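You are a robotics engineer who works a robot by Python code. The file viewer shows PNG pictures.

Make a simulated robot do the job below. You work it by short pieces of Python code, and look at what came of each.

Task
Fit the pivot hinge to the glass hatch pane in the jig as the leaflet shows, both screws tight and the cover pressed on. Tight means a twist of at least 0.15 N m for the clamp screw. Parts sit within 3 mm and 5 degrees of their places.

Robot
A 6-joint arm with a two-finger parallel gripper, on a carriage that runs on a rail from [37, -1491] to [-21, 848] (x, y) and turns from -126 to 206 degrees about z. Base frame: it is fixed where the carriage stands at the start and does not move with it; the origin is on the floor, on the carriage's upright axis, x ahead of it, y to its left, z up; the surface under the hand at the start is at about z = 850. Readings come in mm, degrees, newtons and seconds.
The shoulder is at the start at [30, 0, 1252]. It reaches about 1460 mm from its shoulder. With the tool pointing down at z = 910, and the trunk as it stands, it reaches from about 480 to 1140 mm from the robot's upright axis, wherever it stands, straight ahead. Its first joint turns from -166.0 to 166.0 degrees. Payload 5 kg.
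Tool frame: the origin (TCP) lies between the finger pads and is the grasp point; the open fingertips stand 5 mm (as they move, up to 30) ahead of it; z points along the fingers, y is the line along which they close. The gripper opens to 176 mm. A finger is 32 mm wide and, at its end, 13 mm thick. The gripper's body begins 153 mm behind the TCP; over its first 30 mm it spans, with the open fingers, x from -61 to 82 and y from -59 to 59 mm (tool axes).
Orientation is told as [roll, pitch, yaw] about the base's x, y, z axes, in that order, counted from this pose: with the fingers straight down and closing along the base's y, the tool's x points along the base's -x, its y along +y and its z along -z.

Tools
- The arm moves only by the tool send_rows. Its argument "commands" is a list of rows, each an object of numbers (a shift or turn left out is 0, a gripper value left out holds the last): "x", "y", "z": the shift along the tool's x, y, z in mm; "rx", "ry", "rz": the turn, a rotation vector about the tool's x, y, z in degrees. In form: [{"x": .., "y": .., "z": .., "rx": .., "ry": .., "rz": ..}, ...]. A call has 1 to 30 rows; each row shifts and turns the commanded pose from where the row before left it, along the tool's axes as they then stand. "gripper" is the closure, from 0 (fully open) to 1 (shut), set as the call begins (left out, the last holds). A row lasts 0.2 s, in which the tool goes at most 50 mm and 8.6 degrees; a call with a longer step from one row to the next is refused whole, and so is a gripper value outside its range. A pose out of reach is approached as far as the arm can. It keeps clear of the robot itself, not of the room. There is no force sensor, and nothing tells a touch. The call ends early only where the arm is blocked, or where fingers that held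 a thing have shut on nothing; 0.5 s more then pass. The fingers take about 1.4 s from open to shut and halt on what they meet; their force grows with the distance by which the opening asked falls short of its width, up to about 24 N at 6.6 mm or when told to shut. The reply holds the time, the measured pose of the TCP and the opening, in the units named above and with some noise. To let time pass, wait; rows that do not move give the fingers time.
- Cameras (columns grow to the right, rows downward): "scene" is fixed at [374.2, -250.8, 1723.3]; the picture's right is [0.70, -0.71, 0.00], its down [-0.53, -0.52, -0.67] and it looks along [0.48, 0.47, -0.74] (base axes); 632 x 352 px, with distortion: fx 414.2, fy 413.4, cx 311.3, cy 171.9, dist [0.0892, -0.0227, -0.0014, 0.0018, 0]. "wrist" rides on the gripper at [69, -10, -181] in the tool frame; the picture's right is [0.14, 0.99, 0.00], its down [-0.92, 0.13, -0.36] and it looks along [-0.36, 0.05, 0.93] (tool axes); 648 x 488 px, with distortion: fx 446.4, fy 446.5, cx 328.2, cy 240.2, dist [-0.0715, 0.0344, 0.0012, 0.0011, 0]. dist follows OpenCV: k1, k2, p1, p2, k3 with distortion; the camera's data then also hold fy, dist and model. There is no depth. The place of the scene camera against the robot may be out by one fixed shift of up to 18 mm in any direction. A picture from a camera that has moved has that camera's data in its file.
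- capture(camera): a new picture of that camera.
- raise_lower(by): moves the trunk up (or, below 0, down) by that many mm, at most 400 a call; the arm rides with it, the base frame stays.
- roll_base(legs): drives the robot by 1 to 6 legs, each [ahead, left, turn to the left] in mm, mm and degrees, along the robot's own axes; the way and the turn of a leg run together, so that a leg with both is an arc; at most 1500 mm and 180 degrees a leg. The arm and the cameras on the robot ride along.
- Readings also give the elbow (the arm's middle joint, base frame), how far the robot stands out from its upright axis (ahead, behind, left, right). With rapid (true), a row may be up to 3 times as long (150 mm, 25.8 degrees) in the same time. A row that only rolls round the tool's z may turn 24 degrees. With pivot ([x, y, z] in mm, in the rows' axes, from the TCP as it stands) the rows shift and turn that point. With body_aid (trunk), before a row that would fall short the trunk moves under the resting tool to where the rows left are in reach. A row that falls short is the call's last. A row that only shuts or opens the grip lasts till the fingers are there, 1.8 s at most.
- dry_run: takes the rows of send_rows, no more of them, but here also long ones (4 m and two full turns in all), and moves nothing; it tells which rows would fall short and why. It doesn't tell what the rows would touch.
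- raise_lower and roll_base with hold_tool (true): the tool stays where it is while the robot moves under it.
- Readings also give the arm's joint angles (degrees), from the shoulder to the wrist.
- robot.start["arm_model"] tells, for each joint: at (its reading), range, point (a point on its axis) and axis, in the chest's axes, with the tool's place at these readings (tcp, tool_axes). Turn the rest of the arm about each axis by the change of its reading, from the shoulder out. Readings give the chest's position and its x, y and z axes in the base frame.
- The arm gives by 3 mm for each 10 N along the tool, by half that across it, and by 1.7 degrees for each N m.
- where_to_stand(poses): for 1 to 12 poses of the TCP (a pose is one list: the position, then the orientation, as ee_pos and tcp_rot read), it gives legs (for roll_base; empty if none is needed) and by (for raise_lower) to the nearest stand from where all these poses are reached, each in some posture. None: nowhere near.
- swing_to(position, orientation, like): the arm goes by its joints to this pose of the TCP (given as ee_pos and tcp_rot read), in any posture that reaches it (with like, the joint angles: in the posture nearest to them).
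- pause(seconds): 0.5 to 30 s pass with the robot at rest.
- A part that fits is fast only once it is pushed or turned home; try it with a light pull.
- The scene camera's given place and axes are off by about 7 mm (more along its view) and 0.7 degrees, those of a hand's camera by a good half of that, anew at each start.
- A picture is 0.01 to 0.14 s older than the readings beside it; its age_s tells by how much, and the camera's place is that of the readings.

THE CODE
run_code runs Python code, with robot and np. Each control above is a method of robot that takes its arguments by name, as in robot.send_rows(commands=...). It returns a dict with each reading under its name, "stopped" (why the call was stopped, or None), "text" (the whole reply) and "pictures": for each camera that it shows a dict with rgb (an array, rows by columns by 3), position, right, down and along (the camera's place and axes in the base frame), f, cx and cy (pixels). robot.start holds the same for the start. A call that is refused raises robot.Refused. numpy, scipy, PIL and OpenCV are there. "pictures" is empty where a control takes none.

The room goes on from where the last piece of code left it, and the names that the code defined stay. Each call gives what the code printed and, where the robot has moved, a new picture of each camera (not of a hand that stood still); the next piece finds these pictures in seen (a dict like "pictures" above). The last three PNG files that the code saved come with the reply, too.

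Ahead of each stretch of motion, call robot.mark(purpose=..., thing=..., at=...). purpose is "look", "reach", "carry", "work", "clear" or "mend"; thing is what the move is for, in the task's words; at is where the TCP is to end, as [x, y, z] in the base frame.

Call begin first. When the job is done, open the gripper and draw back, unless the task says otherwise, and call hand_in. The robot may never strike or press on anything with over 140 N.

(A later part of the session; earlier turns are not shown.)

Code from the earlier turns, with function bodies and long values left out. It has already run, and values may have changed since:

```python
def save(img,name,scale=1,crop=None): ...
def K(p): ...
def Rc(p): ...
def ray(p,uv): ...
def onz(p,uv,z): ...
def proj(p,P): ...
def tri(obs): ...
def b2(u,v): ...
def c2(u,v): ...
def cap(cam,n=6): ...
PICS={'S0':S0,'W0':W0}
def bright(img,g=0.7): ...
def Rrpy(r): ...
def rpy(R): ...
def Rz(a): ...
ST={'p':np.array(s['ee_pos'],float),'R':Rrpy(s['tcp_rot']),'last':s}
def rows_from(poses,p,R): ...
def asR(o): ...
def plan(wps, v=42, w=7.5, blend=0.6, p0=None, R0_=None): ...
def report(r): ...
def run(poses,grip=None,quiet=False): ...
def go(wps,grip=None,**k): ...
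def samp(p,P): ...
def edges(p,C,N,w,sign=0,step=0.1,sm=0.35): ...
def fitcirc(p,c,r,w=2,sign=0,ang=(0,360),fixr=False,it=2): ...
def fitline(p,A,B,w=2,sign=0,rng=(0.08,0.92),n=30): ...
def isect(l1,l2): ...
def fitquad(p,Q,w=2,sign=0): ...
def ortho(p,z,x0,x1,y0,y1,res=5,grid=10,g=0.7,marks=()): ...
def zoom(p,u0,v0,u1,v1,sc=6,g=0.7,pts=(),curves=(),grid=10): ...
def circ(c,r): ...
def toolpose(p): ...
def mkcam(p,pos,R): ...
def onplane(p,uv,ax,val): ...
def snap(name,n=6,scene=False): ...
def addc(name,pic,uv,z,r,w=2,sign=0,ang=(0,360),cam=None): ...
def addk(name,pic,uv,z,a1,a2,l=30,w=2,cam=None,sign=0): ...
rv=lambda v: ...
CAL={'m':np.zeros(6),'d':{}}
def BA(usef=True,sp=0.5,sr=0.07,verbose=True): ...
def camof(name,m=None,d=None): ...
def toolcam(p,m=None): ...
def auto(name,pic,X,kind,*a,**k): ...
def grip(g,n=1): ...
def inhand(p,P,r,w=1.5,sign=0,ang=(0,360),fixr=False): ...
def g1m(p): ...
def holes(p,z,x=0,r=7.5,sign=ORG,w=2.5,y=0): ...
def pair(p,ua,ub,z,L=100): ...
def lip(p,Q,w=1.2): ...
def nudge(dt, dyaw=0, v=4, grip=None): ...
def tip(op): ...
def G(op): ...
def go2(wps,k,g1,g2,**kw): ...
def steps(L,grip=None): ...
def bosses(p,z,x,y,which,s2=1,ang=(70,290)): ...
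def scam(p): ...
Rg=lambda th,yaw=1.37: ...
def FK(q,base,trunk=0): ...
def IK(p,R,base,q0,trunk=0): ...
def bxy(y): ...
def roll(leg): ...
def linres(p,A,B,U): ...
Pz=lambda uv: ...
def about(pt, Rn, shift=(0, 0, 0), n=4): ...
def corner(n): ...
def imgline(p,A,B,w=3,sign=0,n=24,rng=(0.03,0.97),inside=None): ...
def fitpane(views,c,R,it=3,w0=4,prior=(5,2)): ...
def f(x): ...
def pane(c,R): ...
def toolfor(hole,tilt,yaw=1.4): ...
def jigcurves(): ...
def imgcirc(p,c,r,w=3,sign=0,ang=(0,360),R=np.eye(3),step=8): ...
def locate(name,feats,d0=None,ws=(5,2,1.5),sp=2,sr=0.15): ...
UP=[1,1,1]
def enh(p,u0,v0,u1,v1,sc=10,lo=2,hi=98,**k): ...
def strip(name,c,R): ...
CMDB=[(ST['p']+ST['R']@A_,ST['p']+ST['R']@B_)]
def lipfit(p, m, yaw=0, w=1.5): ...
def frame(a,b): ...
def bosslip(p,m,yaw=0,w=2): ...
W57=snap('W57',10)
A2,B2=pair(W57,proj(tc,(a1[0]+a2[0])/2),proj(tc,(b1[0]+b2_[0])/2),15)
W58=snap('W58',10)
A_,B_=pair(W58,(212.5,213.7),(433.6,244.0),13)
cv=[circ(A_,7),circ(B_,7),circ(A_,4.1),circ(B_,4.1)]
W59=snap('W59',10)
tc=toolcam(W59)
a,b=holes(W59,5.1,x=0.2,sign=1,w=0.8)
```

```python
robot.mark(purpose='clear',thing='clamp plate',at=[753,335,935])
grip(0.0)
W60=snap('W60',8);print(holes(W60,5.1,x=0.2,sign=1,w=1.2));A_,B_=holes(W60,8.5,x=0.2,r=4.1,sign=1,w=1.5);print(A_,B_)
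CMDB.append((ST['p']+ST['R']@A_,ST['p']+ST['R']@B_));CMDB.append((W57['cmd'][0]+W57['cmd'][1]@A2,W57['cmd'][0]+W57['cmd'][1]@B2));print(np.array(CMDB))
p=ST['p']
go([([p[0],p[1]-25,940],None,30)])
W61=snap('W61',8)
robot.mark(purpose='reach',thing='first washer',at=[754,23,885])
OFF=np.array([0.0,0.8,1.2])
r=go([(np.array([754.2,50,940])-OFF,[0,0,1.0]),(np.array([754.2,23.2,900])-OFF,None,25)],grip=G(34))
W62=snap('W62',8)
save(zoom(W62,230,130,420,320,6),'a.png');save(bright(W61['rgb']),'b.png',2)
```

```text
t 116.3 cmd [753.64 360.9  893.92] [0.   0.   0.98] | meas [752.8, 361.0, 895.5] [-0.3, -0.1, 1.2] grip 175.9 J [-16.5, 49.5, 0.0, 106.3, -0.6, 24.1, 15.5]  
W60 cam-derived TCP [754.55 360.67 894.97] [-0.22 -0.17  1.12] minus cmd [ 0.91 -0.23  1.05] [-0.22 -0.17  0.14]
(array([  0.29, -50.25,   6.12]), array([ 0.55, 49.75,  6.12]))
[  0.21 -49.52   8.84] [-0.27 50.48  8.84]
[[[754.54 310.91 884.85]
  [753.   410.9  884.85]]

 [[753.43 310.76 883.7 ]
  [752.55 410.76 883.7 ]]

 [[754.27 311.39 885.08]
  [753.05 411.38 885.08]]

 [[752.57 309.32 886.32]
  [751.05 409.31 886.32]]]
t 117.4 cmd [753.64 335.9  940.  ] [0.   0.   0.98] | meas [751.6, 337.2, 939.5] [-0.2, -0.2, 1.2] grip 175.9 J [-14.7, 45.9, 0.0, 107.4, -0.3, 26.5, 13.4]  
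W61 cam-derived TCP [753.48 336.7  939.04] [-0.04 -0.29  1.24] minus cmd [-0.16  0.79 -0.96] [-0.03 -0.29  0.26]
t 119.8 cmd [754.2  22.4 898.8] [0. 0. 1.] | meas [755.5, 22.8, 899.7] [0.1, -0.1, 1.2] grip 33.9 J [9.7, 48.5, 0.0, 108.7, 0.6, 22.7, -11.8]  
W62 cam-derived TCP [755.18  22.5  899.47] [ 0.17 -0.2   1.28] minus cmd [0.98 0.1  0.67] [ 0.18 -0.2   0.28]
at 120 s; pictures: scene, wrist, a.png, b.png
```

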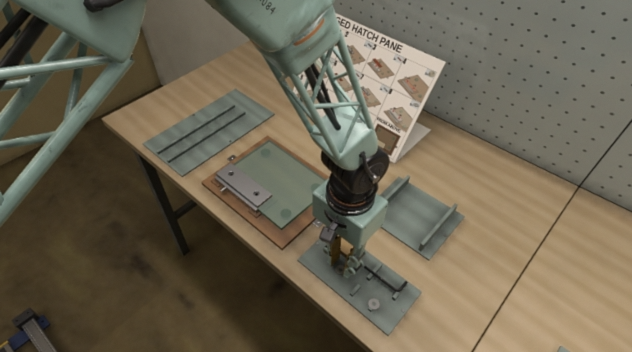

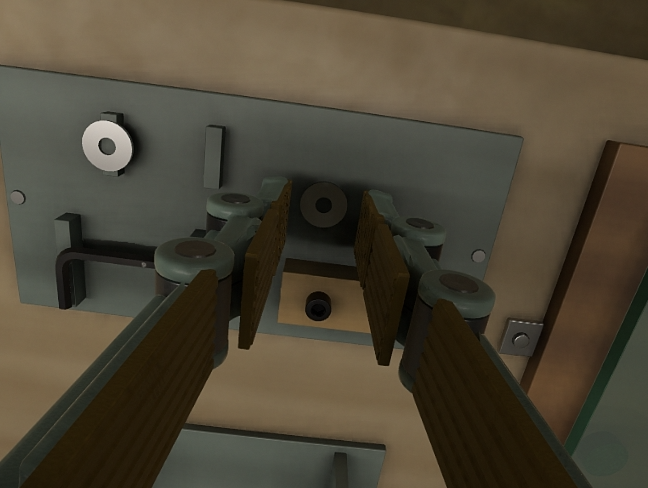

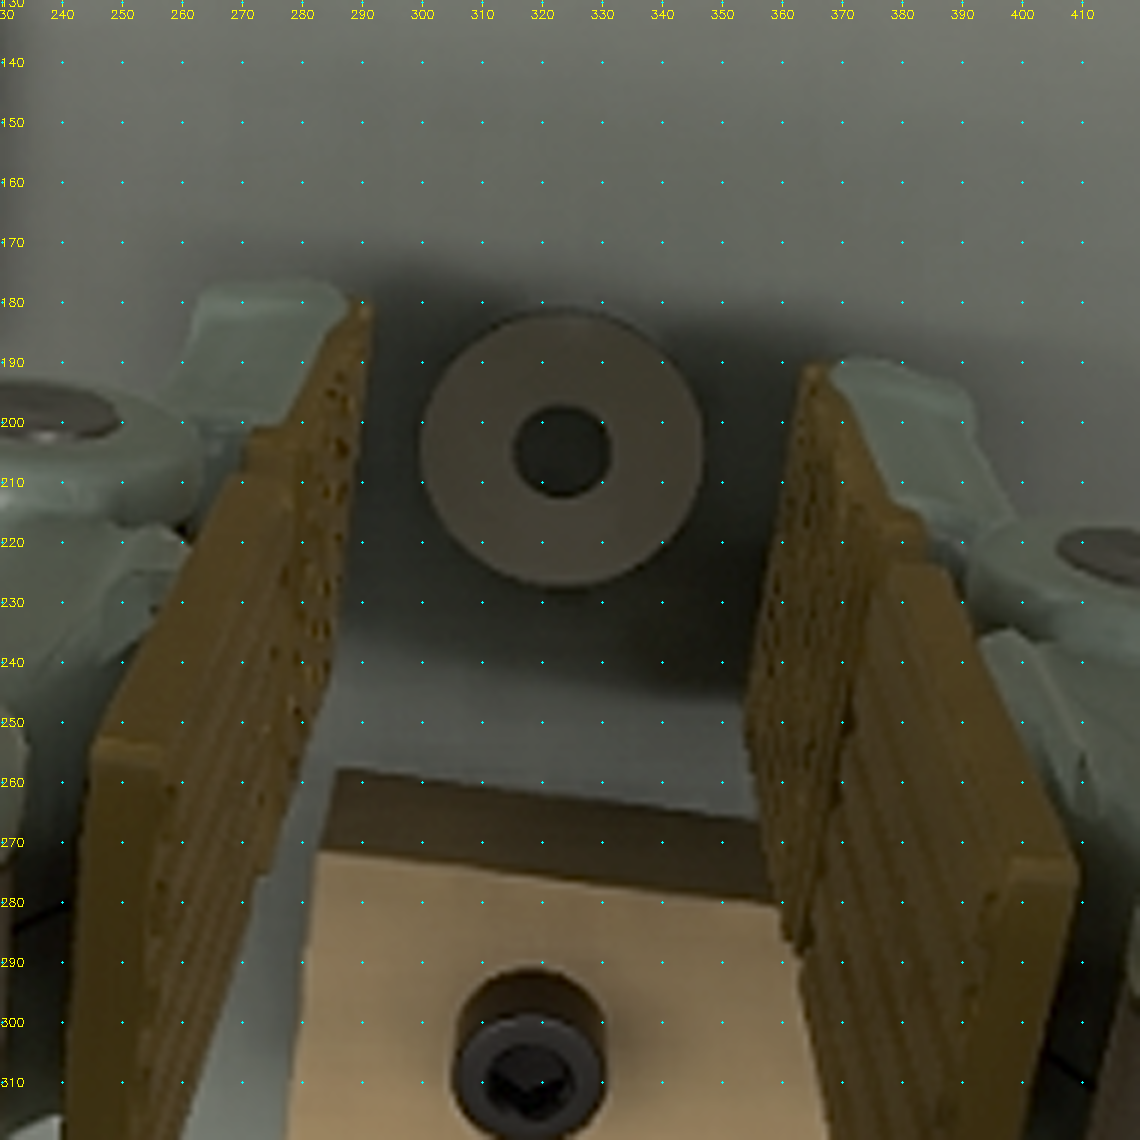

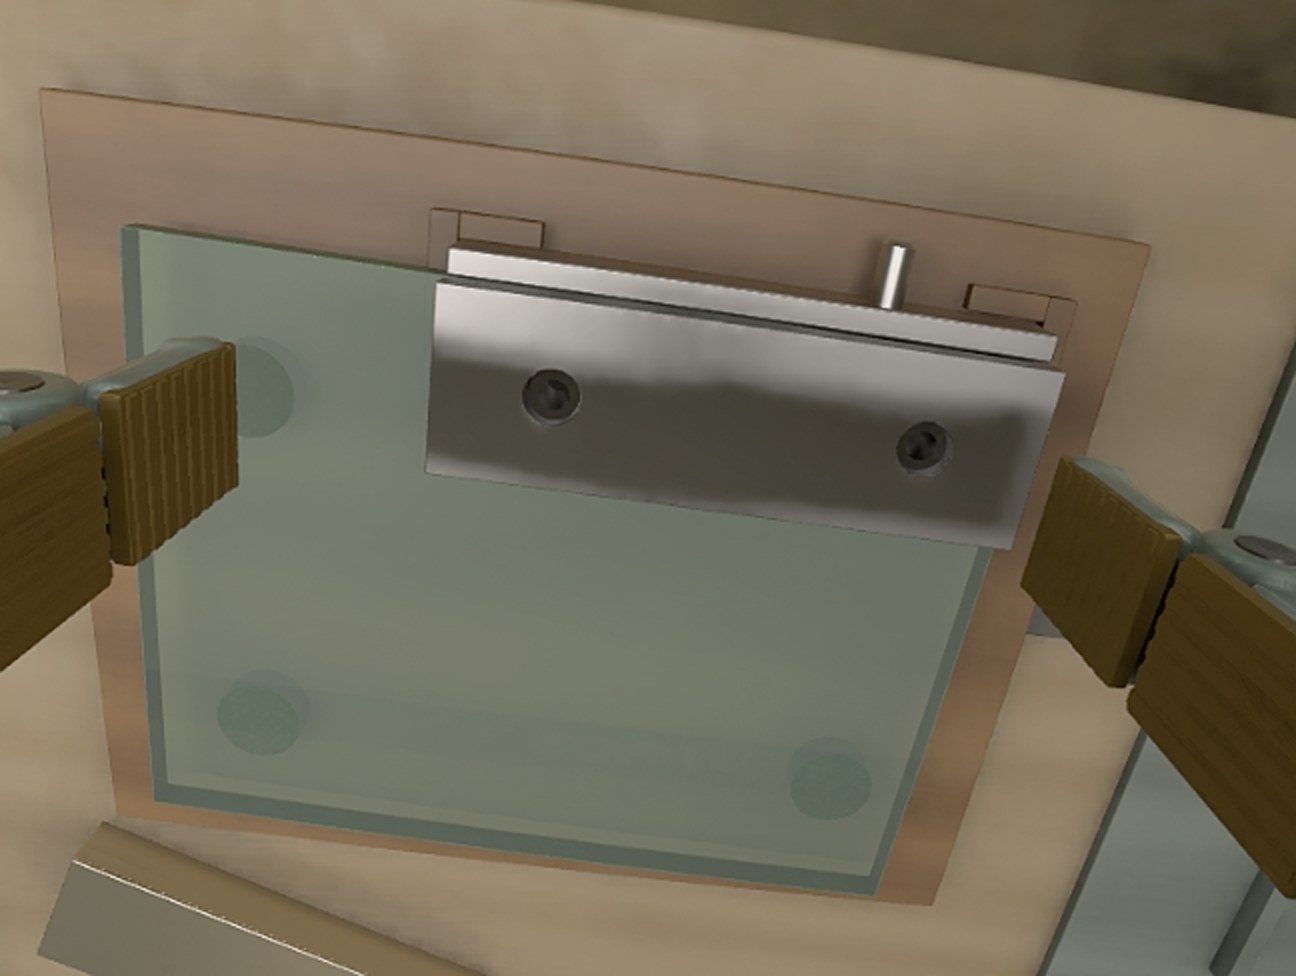

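```python
X=CAL['X'];DN=[-1,-1,-1]
FT=[(X['washerA'],12,DN,(-110,110)),(X['washerA'],4.2,UP,(0,360)),(X['washerB'],12.1,DN,(0,360)),(X['dot1'],3.7,DN,(0,360)),(X['dot3'],3.7,DN,(0,360))]
C62=locate('W62',FT,ws=(3,2,1.5))
w=C62['Rt'].T@(X['washerA']-C62['tcp']);print(w)
r=go([(ST['p']+ST['R']@[0.8*w[0],0.8*w[1],w[2]-32],None,7),(ST['p']+ST['R']@[0.8*w[0],0.8*w[1],w[2]-27.8],None,3)])
W63=snap('W63',8);C63=locate('W63',FT,ws=(3,2,1.5));print(C63['Rt'].T@(X['washerA']-C63['tcp']))
save(zoom(W63,250,160,400,280,8),'a.png')
```

```text
W62 d [ 0.34  1.07  0.27 -0.12 -0.   -0.1 ] tcp [755.52  23.58 899.74] [ 0.05 -0.2   1.18] minus cmd [1.32 1.18 0.94] [ 0.05 -0.2   0.18] res [(28, 0.1), (45, 0.1), (45, 0.1), (45, 0.66), (45, 0.51)]
[ 1.44 -0.44 43.3 ]
t 121.2 cmd [753.06  22.03 883.3 ] [0. 0. 1.] | meas [753.7, 21.8, 884.2] [0.0, -0.3, 1.1] grip 33.9 J [9.8, 49.6, 0.0, 108.9, 0.1, 21.2, -11.5]  
W63 cam-derived TCP [754.41  21.52 884.62] [-0.04 -0.26  1.26] minus cmd [ 1.35 -0.51  1.32] [-0.03 -0.27  0.26]
W63 d [-0.98  0.49  0.67 -0.04  0.07 -0.04] tcp [753.43  22.01 885.29] [-0.08 -0.2   1.22] minus cmd [ 0.38 -0.01  1.99] [-0.07 -0.2   0.22] res [(28, 0.1), (45, 0.1), (45, 0.2), (45, 0.6), (25, 0.3)]
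[-0.73  1.15 28.86]
at 121 s; pictures: scene, wrist, a.png
```

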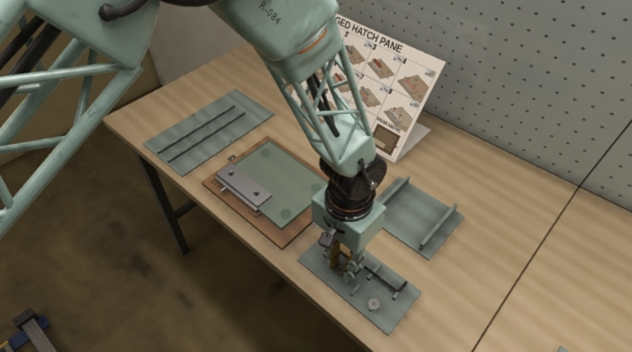

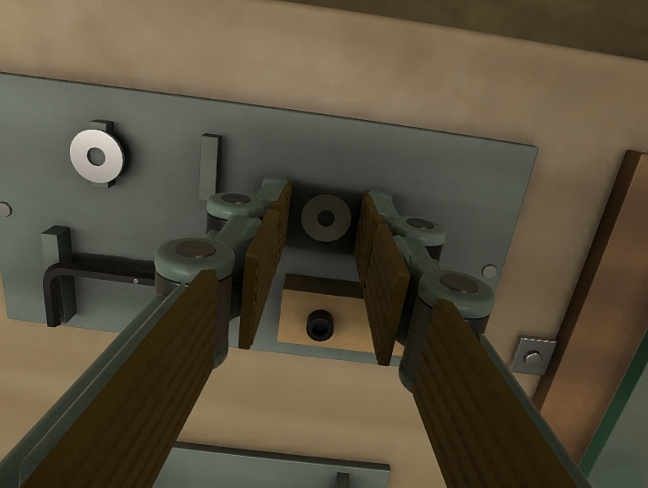

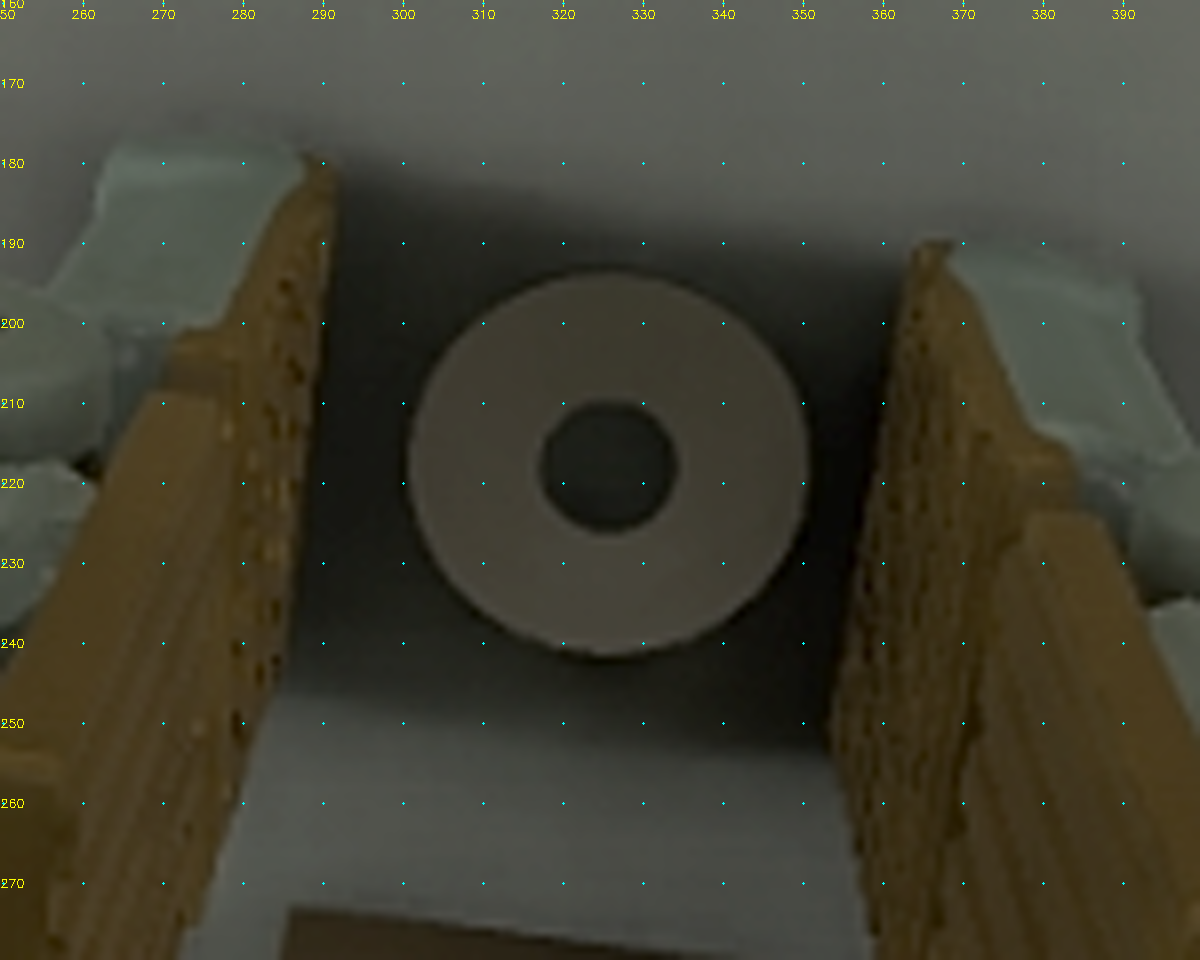

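```python
r=grip(1.0)
W64=snap('W64',6);print(inhand(W64,[-0.7,0,28.8],4.2,1.5,1),inhand(W64,[-0.7,0,28.8],12,1.5,-1,ang=(120,240)))
save(zoom(W64,250,160,400,280,8),'a.png')
assert 21<r['grip_width']<26
robot.mark(purpose='carry',thing='first washer',at=[752,411,921])
p=ST['p']
r=go([([p[0],p[1]+3,915],None,15)])
W65=snap('W65',6);print(inhand(W65,[-0.7,0,28.8],4.2,1.5,0),inhand(W65,[-0.7,0,28.8],12,1.5,0,ang=(120,240)))
save(zoom(W65,250,160,400,280,8),'b.png')
```

```text
t 122.2 cmd [753.06  22.03 883.3 ] [0. 0. 1.] | meas [753.8, 21.9, 884.2] [0.0, -0.2, 1.3] grip 0.2 J [9.8, 49.6, 0.0, 108.9, 0.1, 21.3, -11.5]  
W64 cam-derived TCP [754.51  21.62 884.48] [-0.04 -0.24  1.27] minus cmd [ 1.46 -0.41  1.18] [-0.04 -0.24  0.27]
(array([-0.41, -0.67, 28.8 ]), np.float64(4.212807320755948), np.float64(0.46597223336472293)) (array([ 2.32, -1.21, 28.8 ]), np.float64(14.861863858524817), np.float64(0.5160018224767811))
Traceback (most recent call last):
  File "code83", line 5, in <module>
    assert 21<r['grip_width']<26
           ^^^^^^^^^^^^^^^^^^^^^
AssertionError
at 122 s; pictures: scene, wrist, a.png
```

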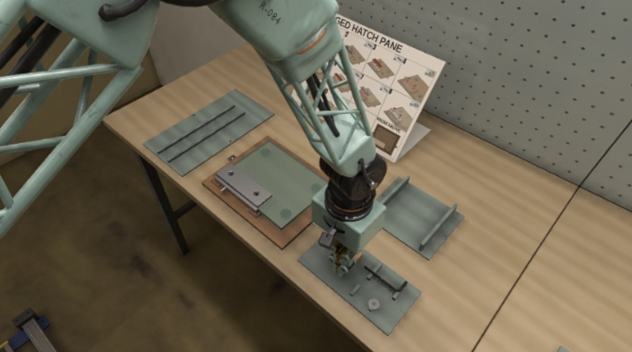

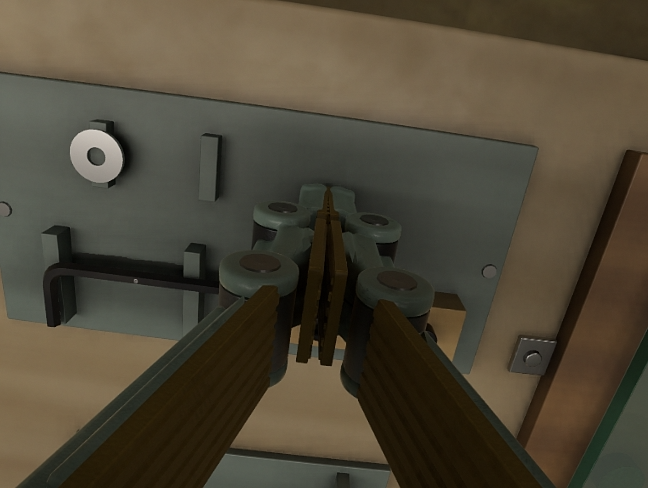

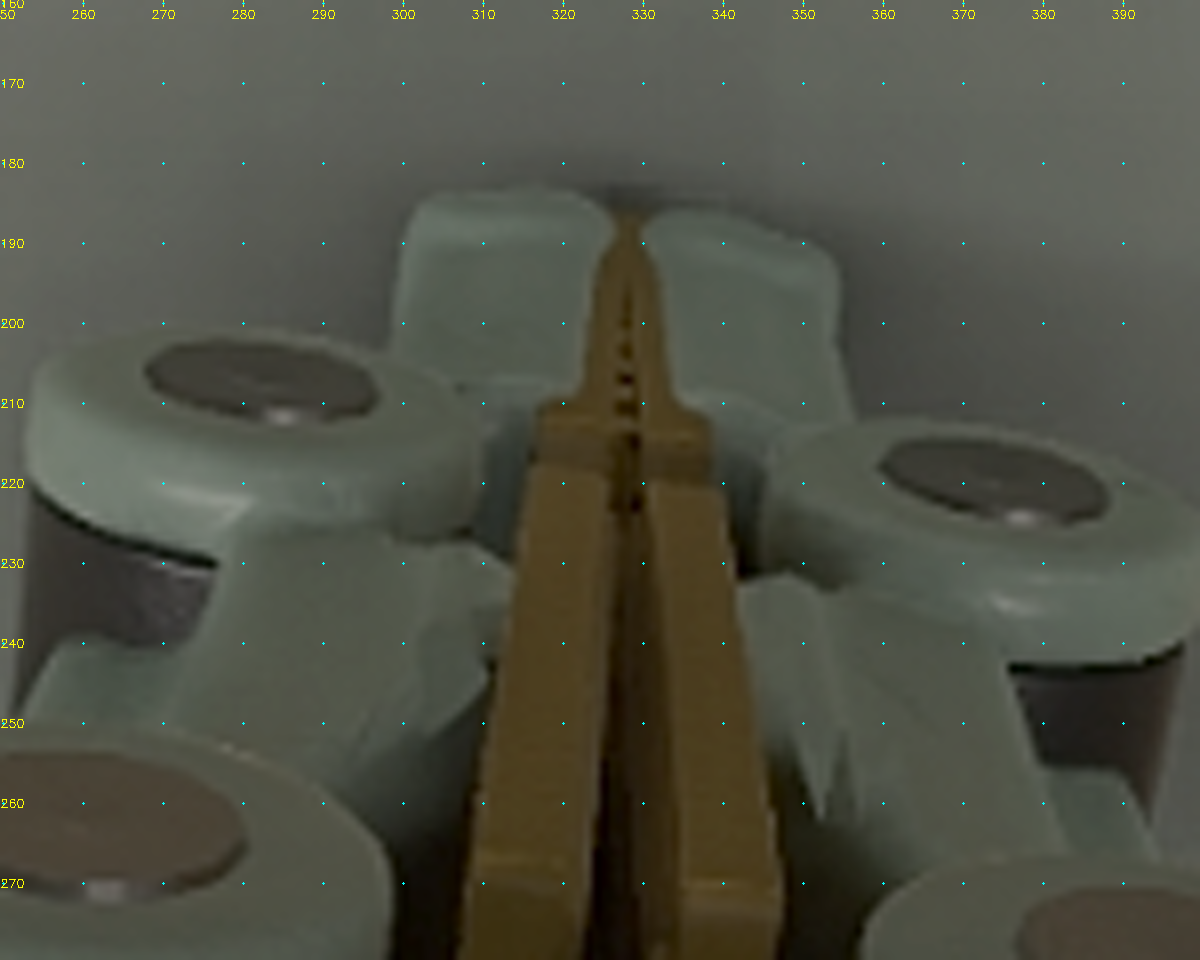

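```python
robot.mark(purpose='mend',thing='first washer',at=[754,23,883])
C64=locate('W64',FT[2:],CAL['d']['W63'],ws=(2,1.5))
r=grip(G(33))
W65=snap('W65',8);C65=locate('W65',FT[2:],CAL['d']['W63'],ws=(2,1.5));locate('W63',FT[2:],CAL['d']['W63'],ws=(2,1.5))
print(inhand(W65,[-0.7,0.5,28.86],4.2,1.5,1),inhand(W63,[-0.7,1,28.86],4.2,1.5,1))
save(np.hstack([enh(W62,255,165,325,235,9),enh(W63,255,165,325,235,9)]),'a.png');save(zoom(W63,60,110,140,195,12),'b.png')
```

```text
W64 d [-1.3   0.24  0.75  0.04 -0.02  0.08] tcp [753.21  21.86 885.23] [ 0.   -0.26  1.35] minus cmd [ 0.16 -0.17  1.94] [ 0.01 -0.26  0.35] res [(45, 0.19), (45, 0.44), (25, 0.29)]
t 123.0 cmd [753.06  22.03 883.3 ] [0. 0. 1.] | meas [753.8, 21.9, 884.2] [0.0, -0.1, 1.3] grip 32.8 J [9.8, 49.6, 0.0, 108.9, 0.1, 21.4, -11.4]  
W65 cam-derived TCP [754.77  21.93 885.58] [ 0.03 -0.22  1.24] minus cmd [ 1.72 -0.1   2.28] [ 0.04 -0.22  0.24]
W65 d [-1.57  0.01 -0.26 -0.01 -0.02  0.11] tcp [753.2   21.94 885.32] [ 0.02 -0.24  1.35] minus cmd [ 0.14 -0.09  2.02] [ 0.03 -0.24  0.35] res [(45, 0.15), (34, 0.34), (25, 0.29)]
W63 d [-1.21  0.32  0.63  0.04 -0.02  0.07] tcp [753.2   21.84 885.25] [ 0.   -0.29  1.32] minus cmd [ 0.14 -0.18  1.95] [ 0.01 -0.29  0.32] res [(45, 0.19), (45, 0.41), (25, 0.21)]
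(array([-0.08,  1.5 , 28.86]), np.float64(3.9693115419589033), np.float64(0.6679907139389796)) (array([-0.66,  1.1 , 28.86]), np.float64(4.179960428917613), np.float64(0.03638889610979046))
at 123 s; pictures: scene, wrist, a.png, b.png
```

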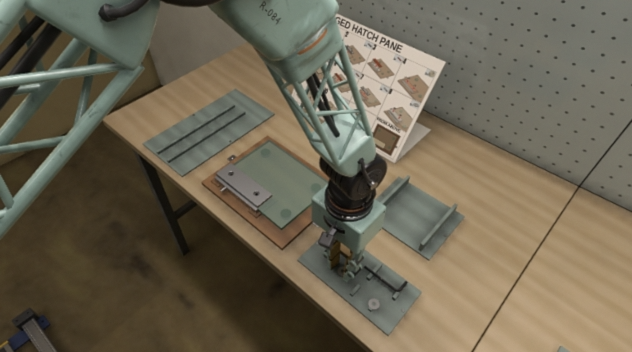

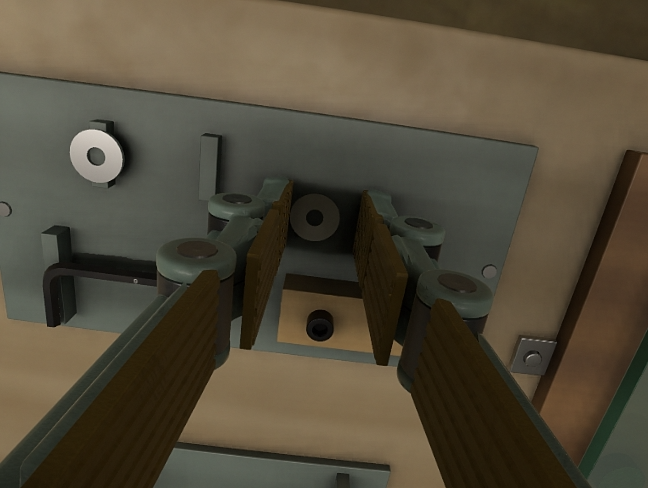

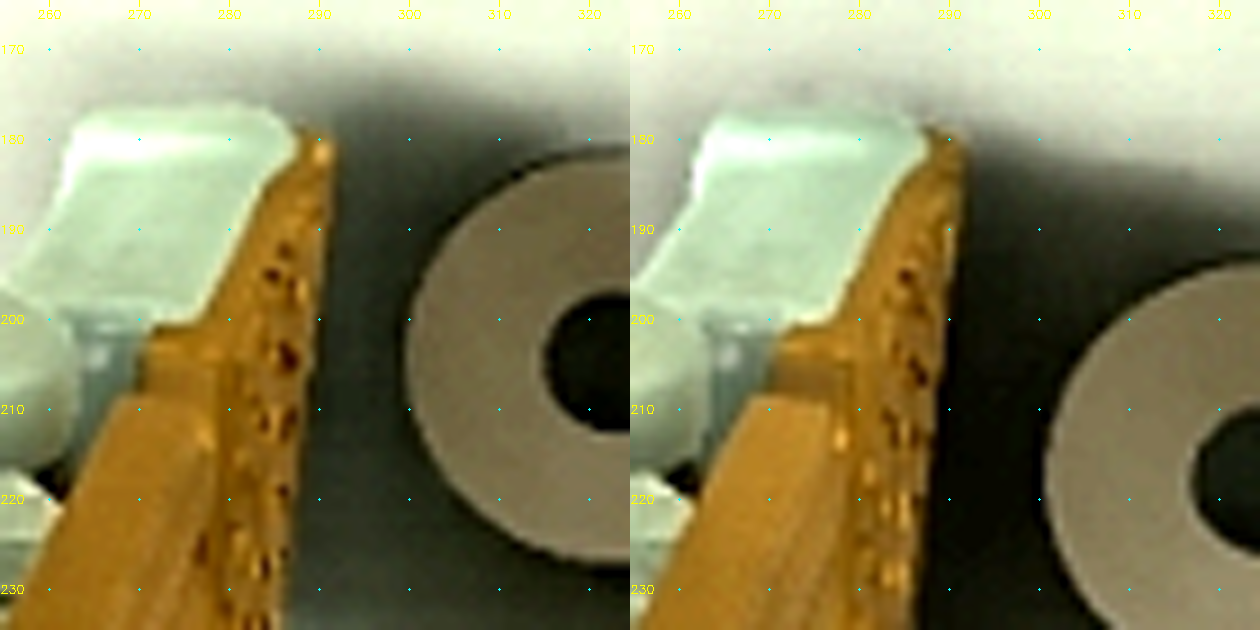

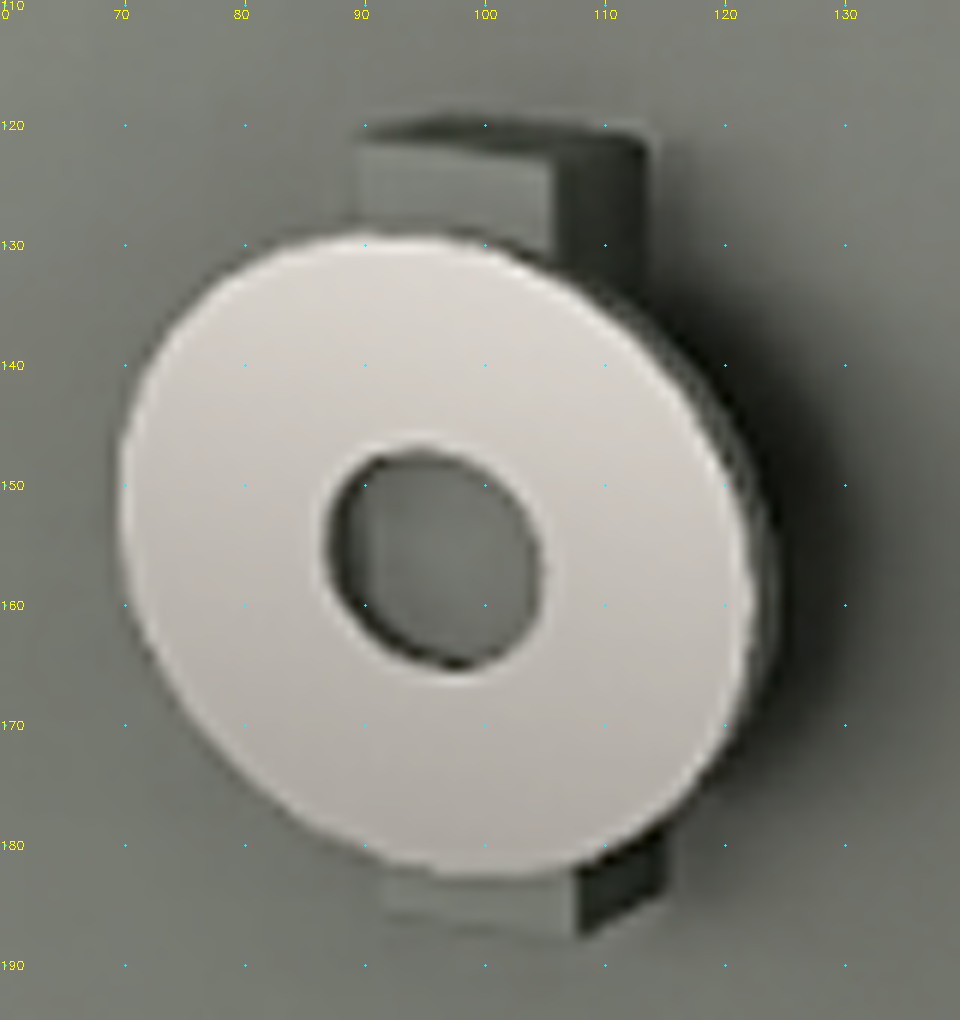

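```python
w=inhand(W65,onz(toolcam(W65),(314.5,217.5),28.86),4.2,1.5,1);print(w);w=w[0]
r=steps([[w[0],w[1],0],[0,0,1.3],[0,0,1.2]])
W66=snap('W66',8);C66=locate('W66',FT[2:],np.r_[ST['p']+[0.3,0.3,1.8]-toolpose(W66)[0],0,0,0],ws=(3,2,1.5))
zw=C66['tcp'][2]-X['washerA'][2];print(inhand(W66,[0,0,zw],4.2,2,1))
save(zoom(W66,250,160,400,280,8),'a.png')
```

```text
(array([-1.15, -4.35, 28.86]), np.float64(4.169268341531404), np.float64(0.025742339582270457))
t 123.8 cmd [754.28  17.7  880.8 ] [0. 0. 1.] | meas [755.5, 18.1, 885.2] [0.0, -0.2, 1.2] grip 32.8 J [10.1, 49.7, 0.0, 108.5, 0.1, 21.7, -11.7]  
W66 cam-derived TCP [756.4   19.05 884.73] [ 0.1  -0.26  1.17] minus cmd [2.11 1.35 3.94] [ 0.1  -0.26  0.17]
W66 d [-1.77 -1.21  0.32 -0.08 -0.04  0.12] tcp [754.63  17.84 885.05] [ 0.02 -0.3   1.3 ] minus cmd [0.35 0.14 4.26] [ 0.03 -0.3   0.3 ] res [(45, 0.16), (45, 0.5), (35, 0.5)]
(array([ 0.19, -0.29, 28.62]), np.float64(4.167416410221559), np.float64(0.025897607478209128))
at 124 s; pictures: scene, wrist, a.png
```

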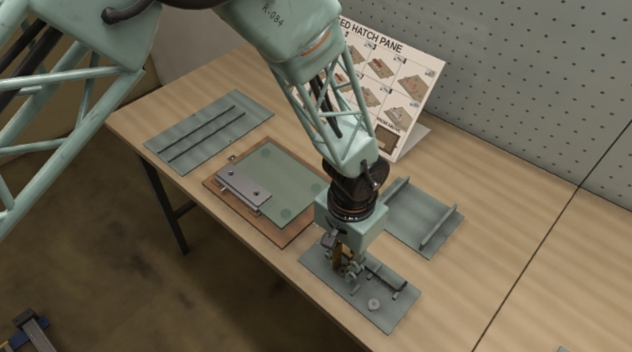

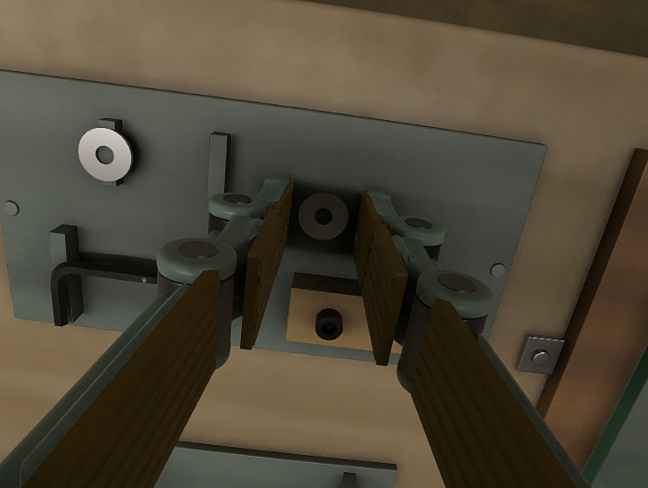

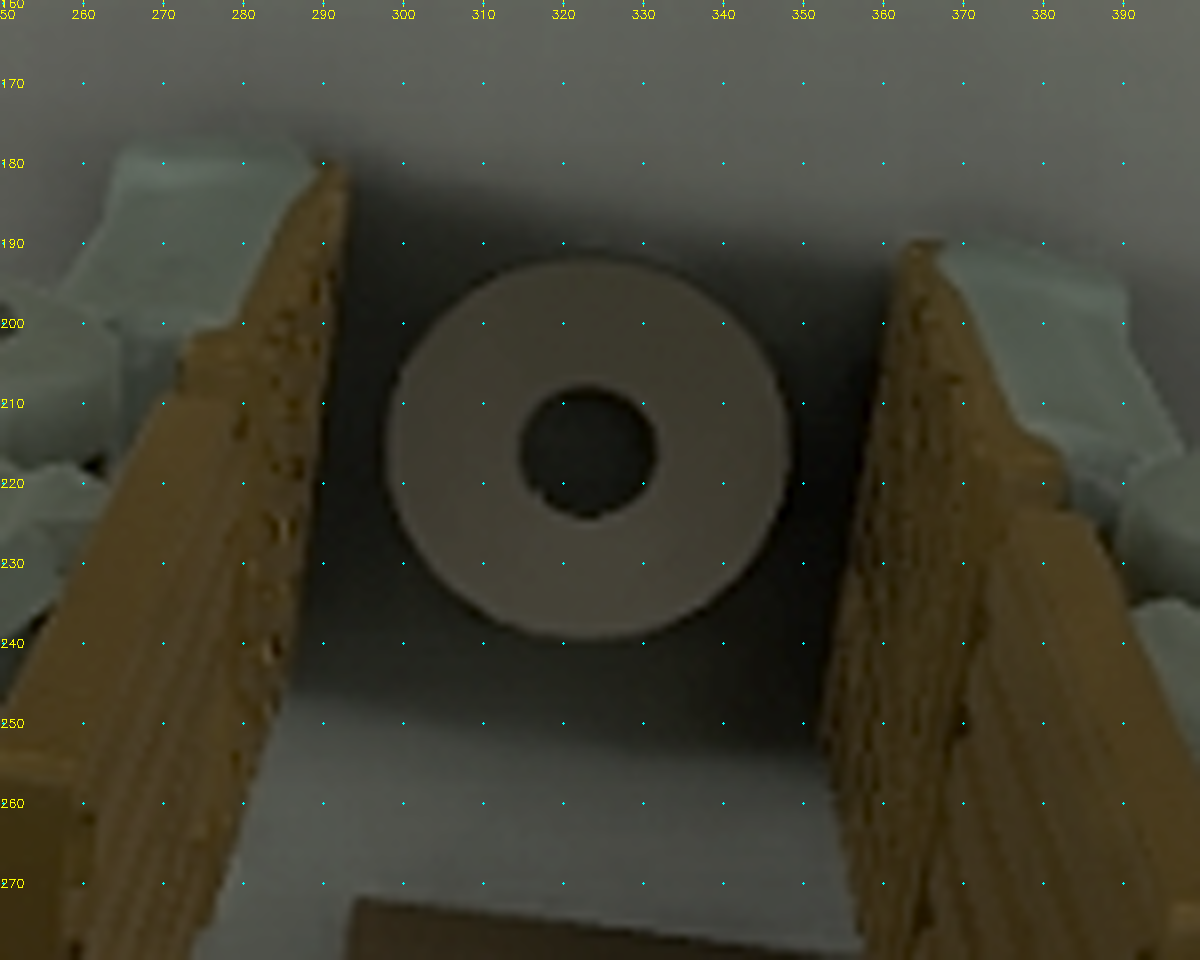

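```python
r=grip(G(21.3))
W67=snap('W67',6);print(inhand(W67,[0,0,28.2],4.2,1.5,1))
save(zoom(W67,250,160,400,280,8),'a.png')
assert 22.3<r['grip_width']<26
robot.mark(purpose='carry',thing='first washer',at=[752,411,921])
p=ST['p']
r=go([([p[0],p[1],888],None,5),([p[0],p[1]+4,915],None,18)])
W68=snap('W68',6);print(inhand(W68,[0,0,28.2],4.2,1.5,0),inhand(W68,[0,0,28.2],12,1.5,0,ang=(120,240)))
save(zoom(W68,250,160,400,280,8),'b.png')
```

```text
t 124.6 cmd [754.28  17.7  880.8 ] [0. 0. 1.] | meas [755.8, 17.0, 884.7] [0.0, 0.0, 1.2] grip 23.3 J [10.0, 49.8, 0.0, 108.3, 0.0, 21.9, -11.5]  
W67 cam-derived TCP [755.66  17.16 883.84] [ 0.02 -0.03  1.24] minus cmd [ 1.38 -0.54  3.04] [ 0.02 -0.03  0.24]
(array([ 0.2 , -0.09, 28.2 ]), np.float64(4.175117321819395), np.float64(0.03180679680590215))
t 125.9 cmd [754.28  21.7  915.  ] [0. 0. 1.] | meas [755.6, 22.7, 917.0] [0.0, -0.1, 1.2] grip 21.4 J [9.7, 47.2, 0.0, 108.7, 0.0, 24.0, -11.2]  
W68 cam-derived TCP [755.23  22.68 915.9 ] [ 0.02 -0.16  1.07] minus cmd [0.94 0.98 0.9 ] [ 0.03 -0.16  0.07]
(array([-0.47,  0.38, 28.2 ]), np.float64(4.186264295343884), np.float64(0.6432790731819451)) (array([13.26, -0.87, 28.2 ]), np.float64(22.902694319350985), np.float64(0.4322722311931262))
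at 126 s; pictures: scene, wrist, a.png, b.png
```

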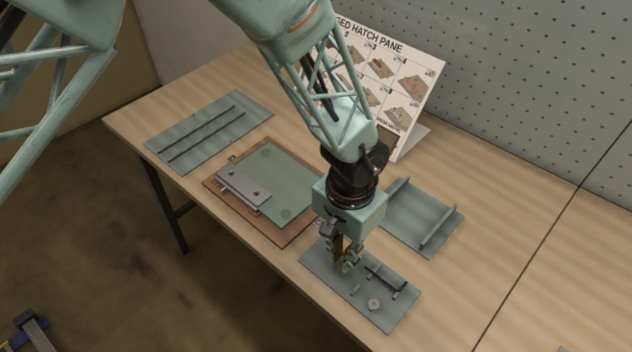

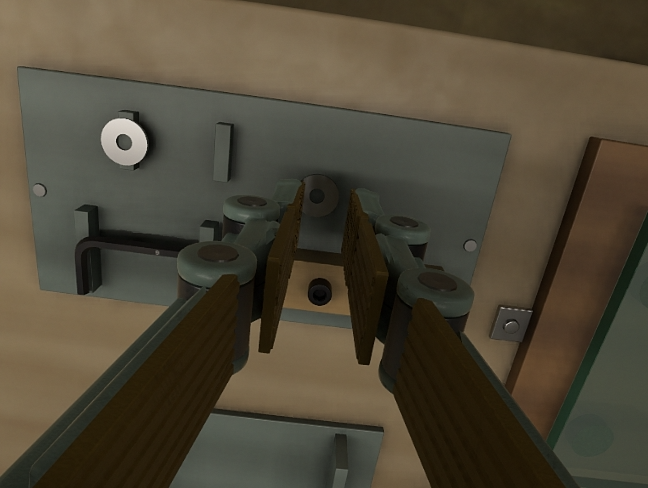

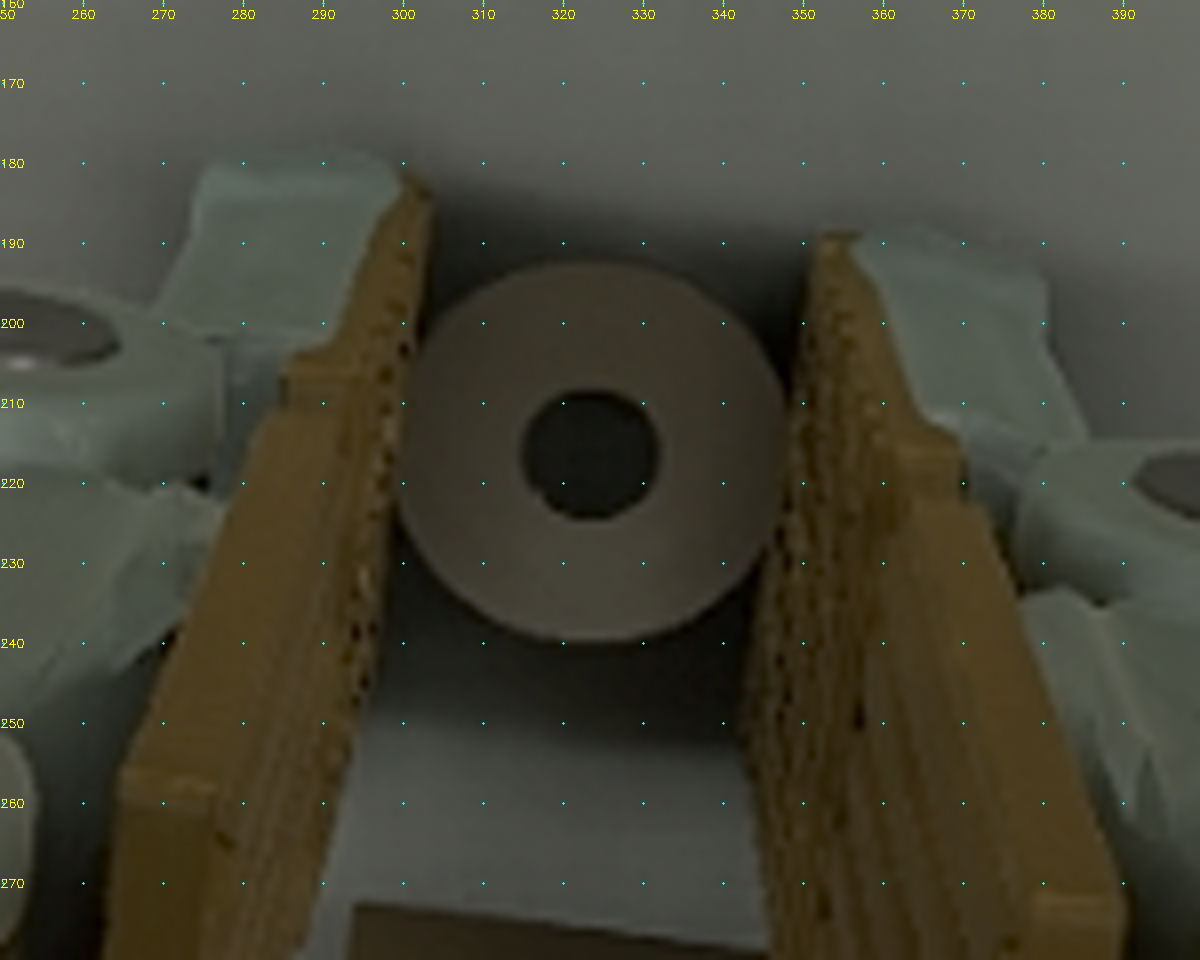

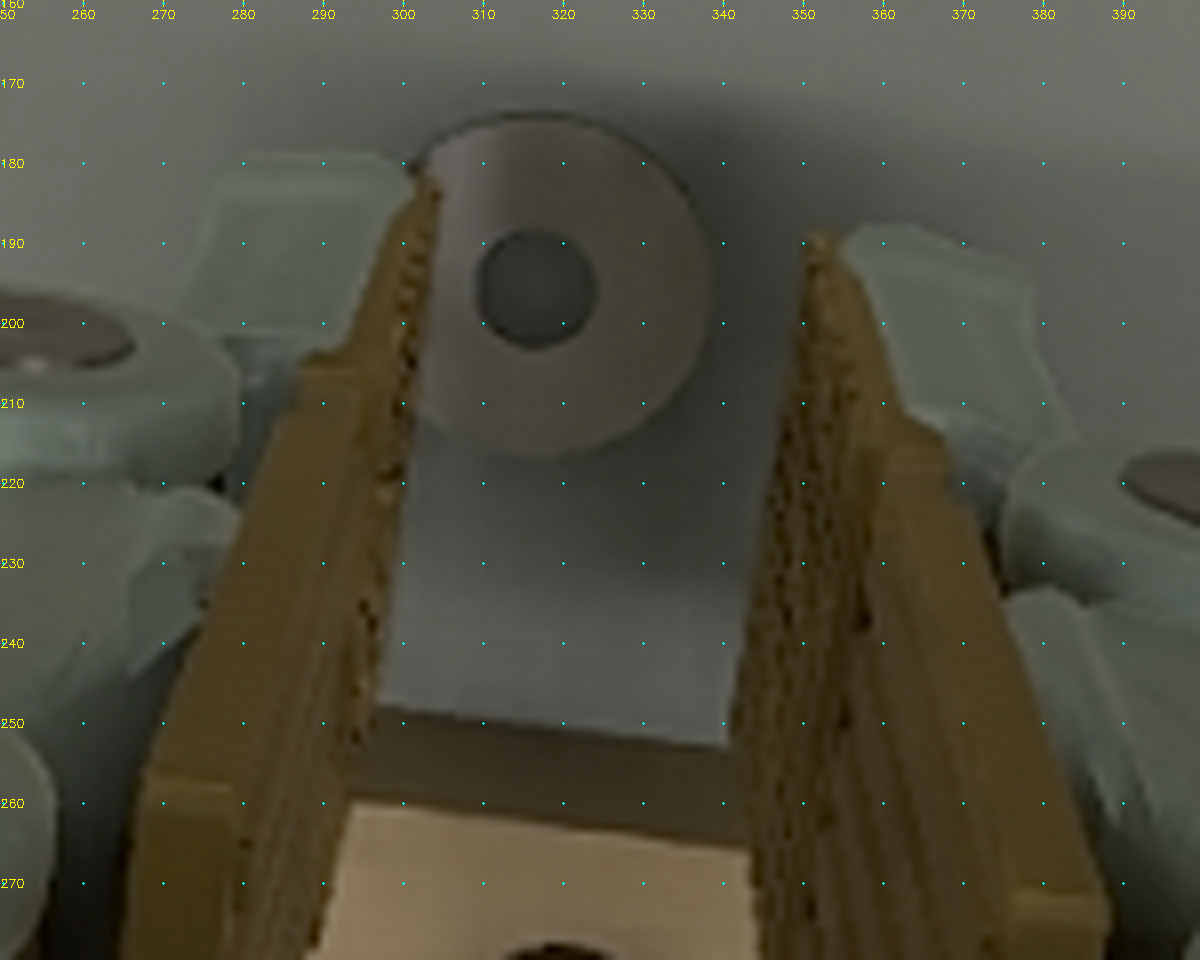

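```python
C68=locate('W68',FT[2:],ws=(3,2,1.5))
wa=fitcirc(C68,onz(C68,(316.5,195.5),856.4),4.2,1.2,1)[0];print(wa)
def traycorner(c):
    l1=fitline(c,[708.2,60,854.4],[707,112,854.4],1.5,[1,1,1] and DN);l2=fitline(c,[710,115.8,854.4],[760,117,854.4],1.5,[1,0,-0.7]);return isect(l1,l2),l1,l2
for c in (C68,C66): print(traycorner(c))
save(ortho(C68,854.4,685,790,-10,170,7),'a.png')
```

```text
W68 d [-0.35  0.32  0.95 -0.16 -0.04  0.11] tcp [754.87  23.   916.85] [-0.13 -0.2   1.18] minus cmd [0.59 1.3  1.85] [-0.13 -0.2   0.18] res [(45, 0.1), (45, 0.59), (45, 0.5)]
[754.05  18.54 856.4 ]
(array([704.65, 115.6 , 854.4 ]), (array([706.08,  59.95, 854.4 ]), array([704.75, 111.95, 854.4 ]), np.float64(0.016021666697972517)), (array([710. , 115.7, 854.4]), array([760.01, 116.66, 854.4 ]), np.float64(0.03786710898018)))
(array([704.28, 115.4 , 854.4 ]), (array([705.82,  59.95, 854.4 ]), array([704.37, 111.94, 854.4 ]), np.float64(0.02373530244495428)), (array([710.01, 115.52, 854.4 ]), array([760.01, 116.63, 854.4 ]), np.float64(0.04130693073697762)))
at 126 s; pictures: a.png
```

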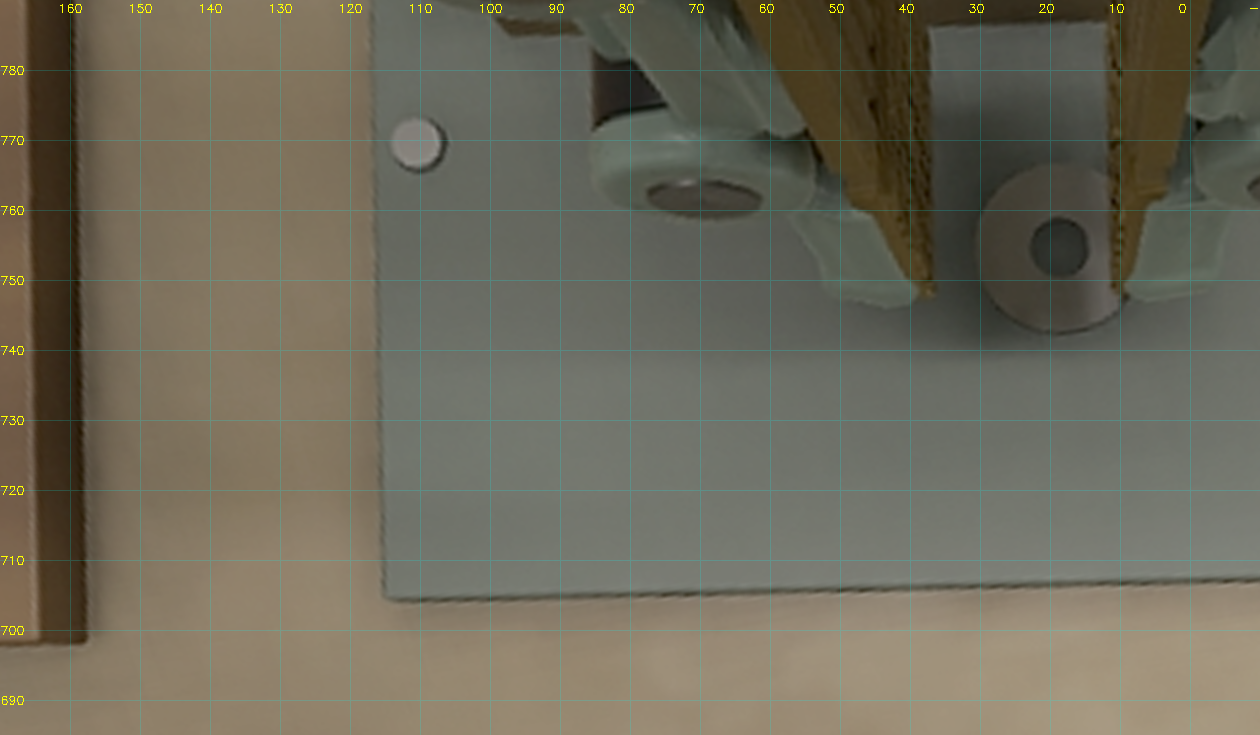

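```python
import inspect
print(ST['p'], rpy(ST['R']))
```

```text
[754.28  21.7  915.  ] [0. 0. 1.]
at 126 s; pictures: none, as the robot has not moved
```

```python
p=snap('W69',6,True)
save(bright(p['rgb'],0.7),'a.png',2)
save(PICS['SW69']['rgb'],'b.png',2)
c=camof('W69')
save(ortho(c,855,680,840,-120,140,4),'c.png')
```

```text
W69 cam-derived TCP [755.23  22.68 915.9 ] [ 0.02 -0.16  1.07] minus cmd [0.94 0.98 0.9 ] [ 0.03 -0.16  0.07]
at 126 s; pictures: a.png, b.png, c.png
```

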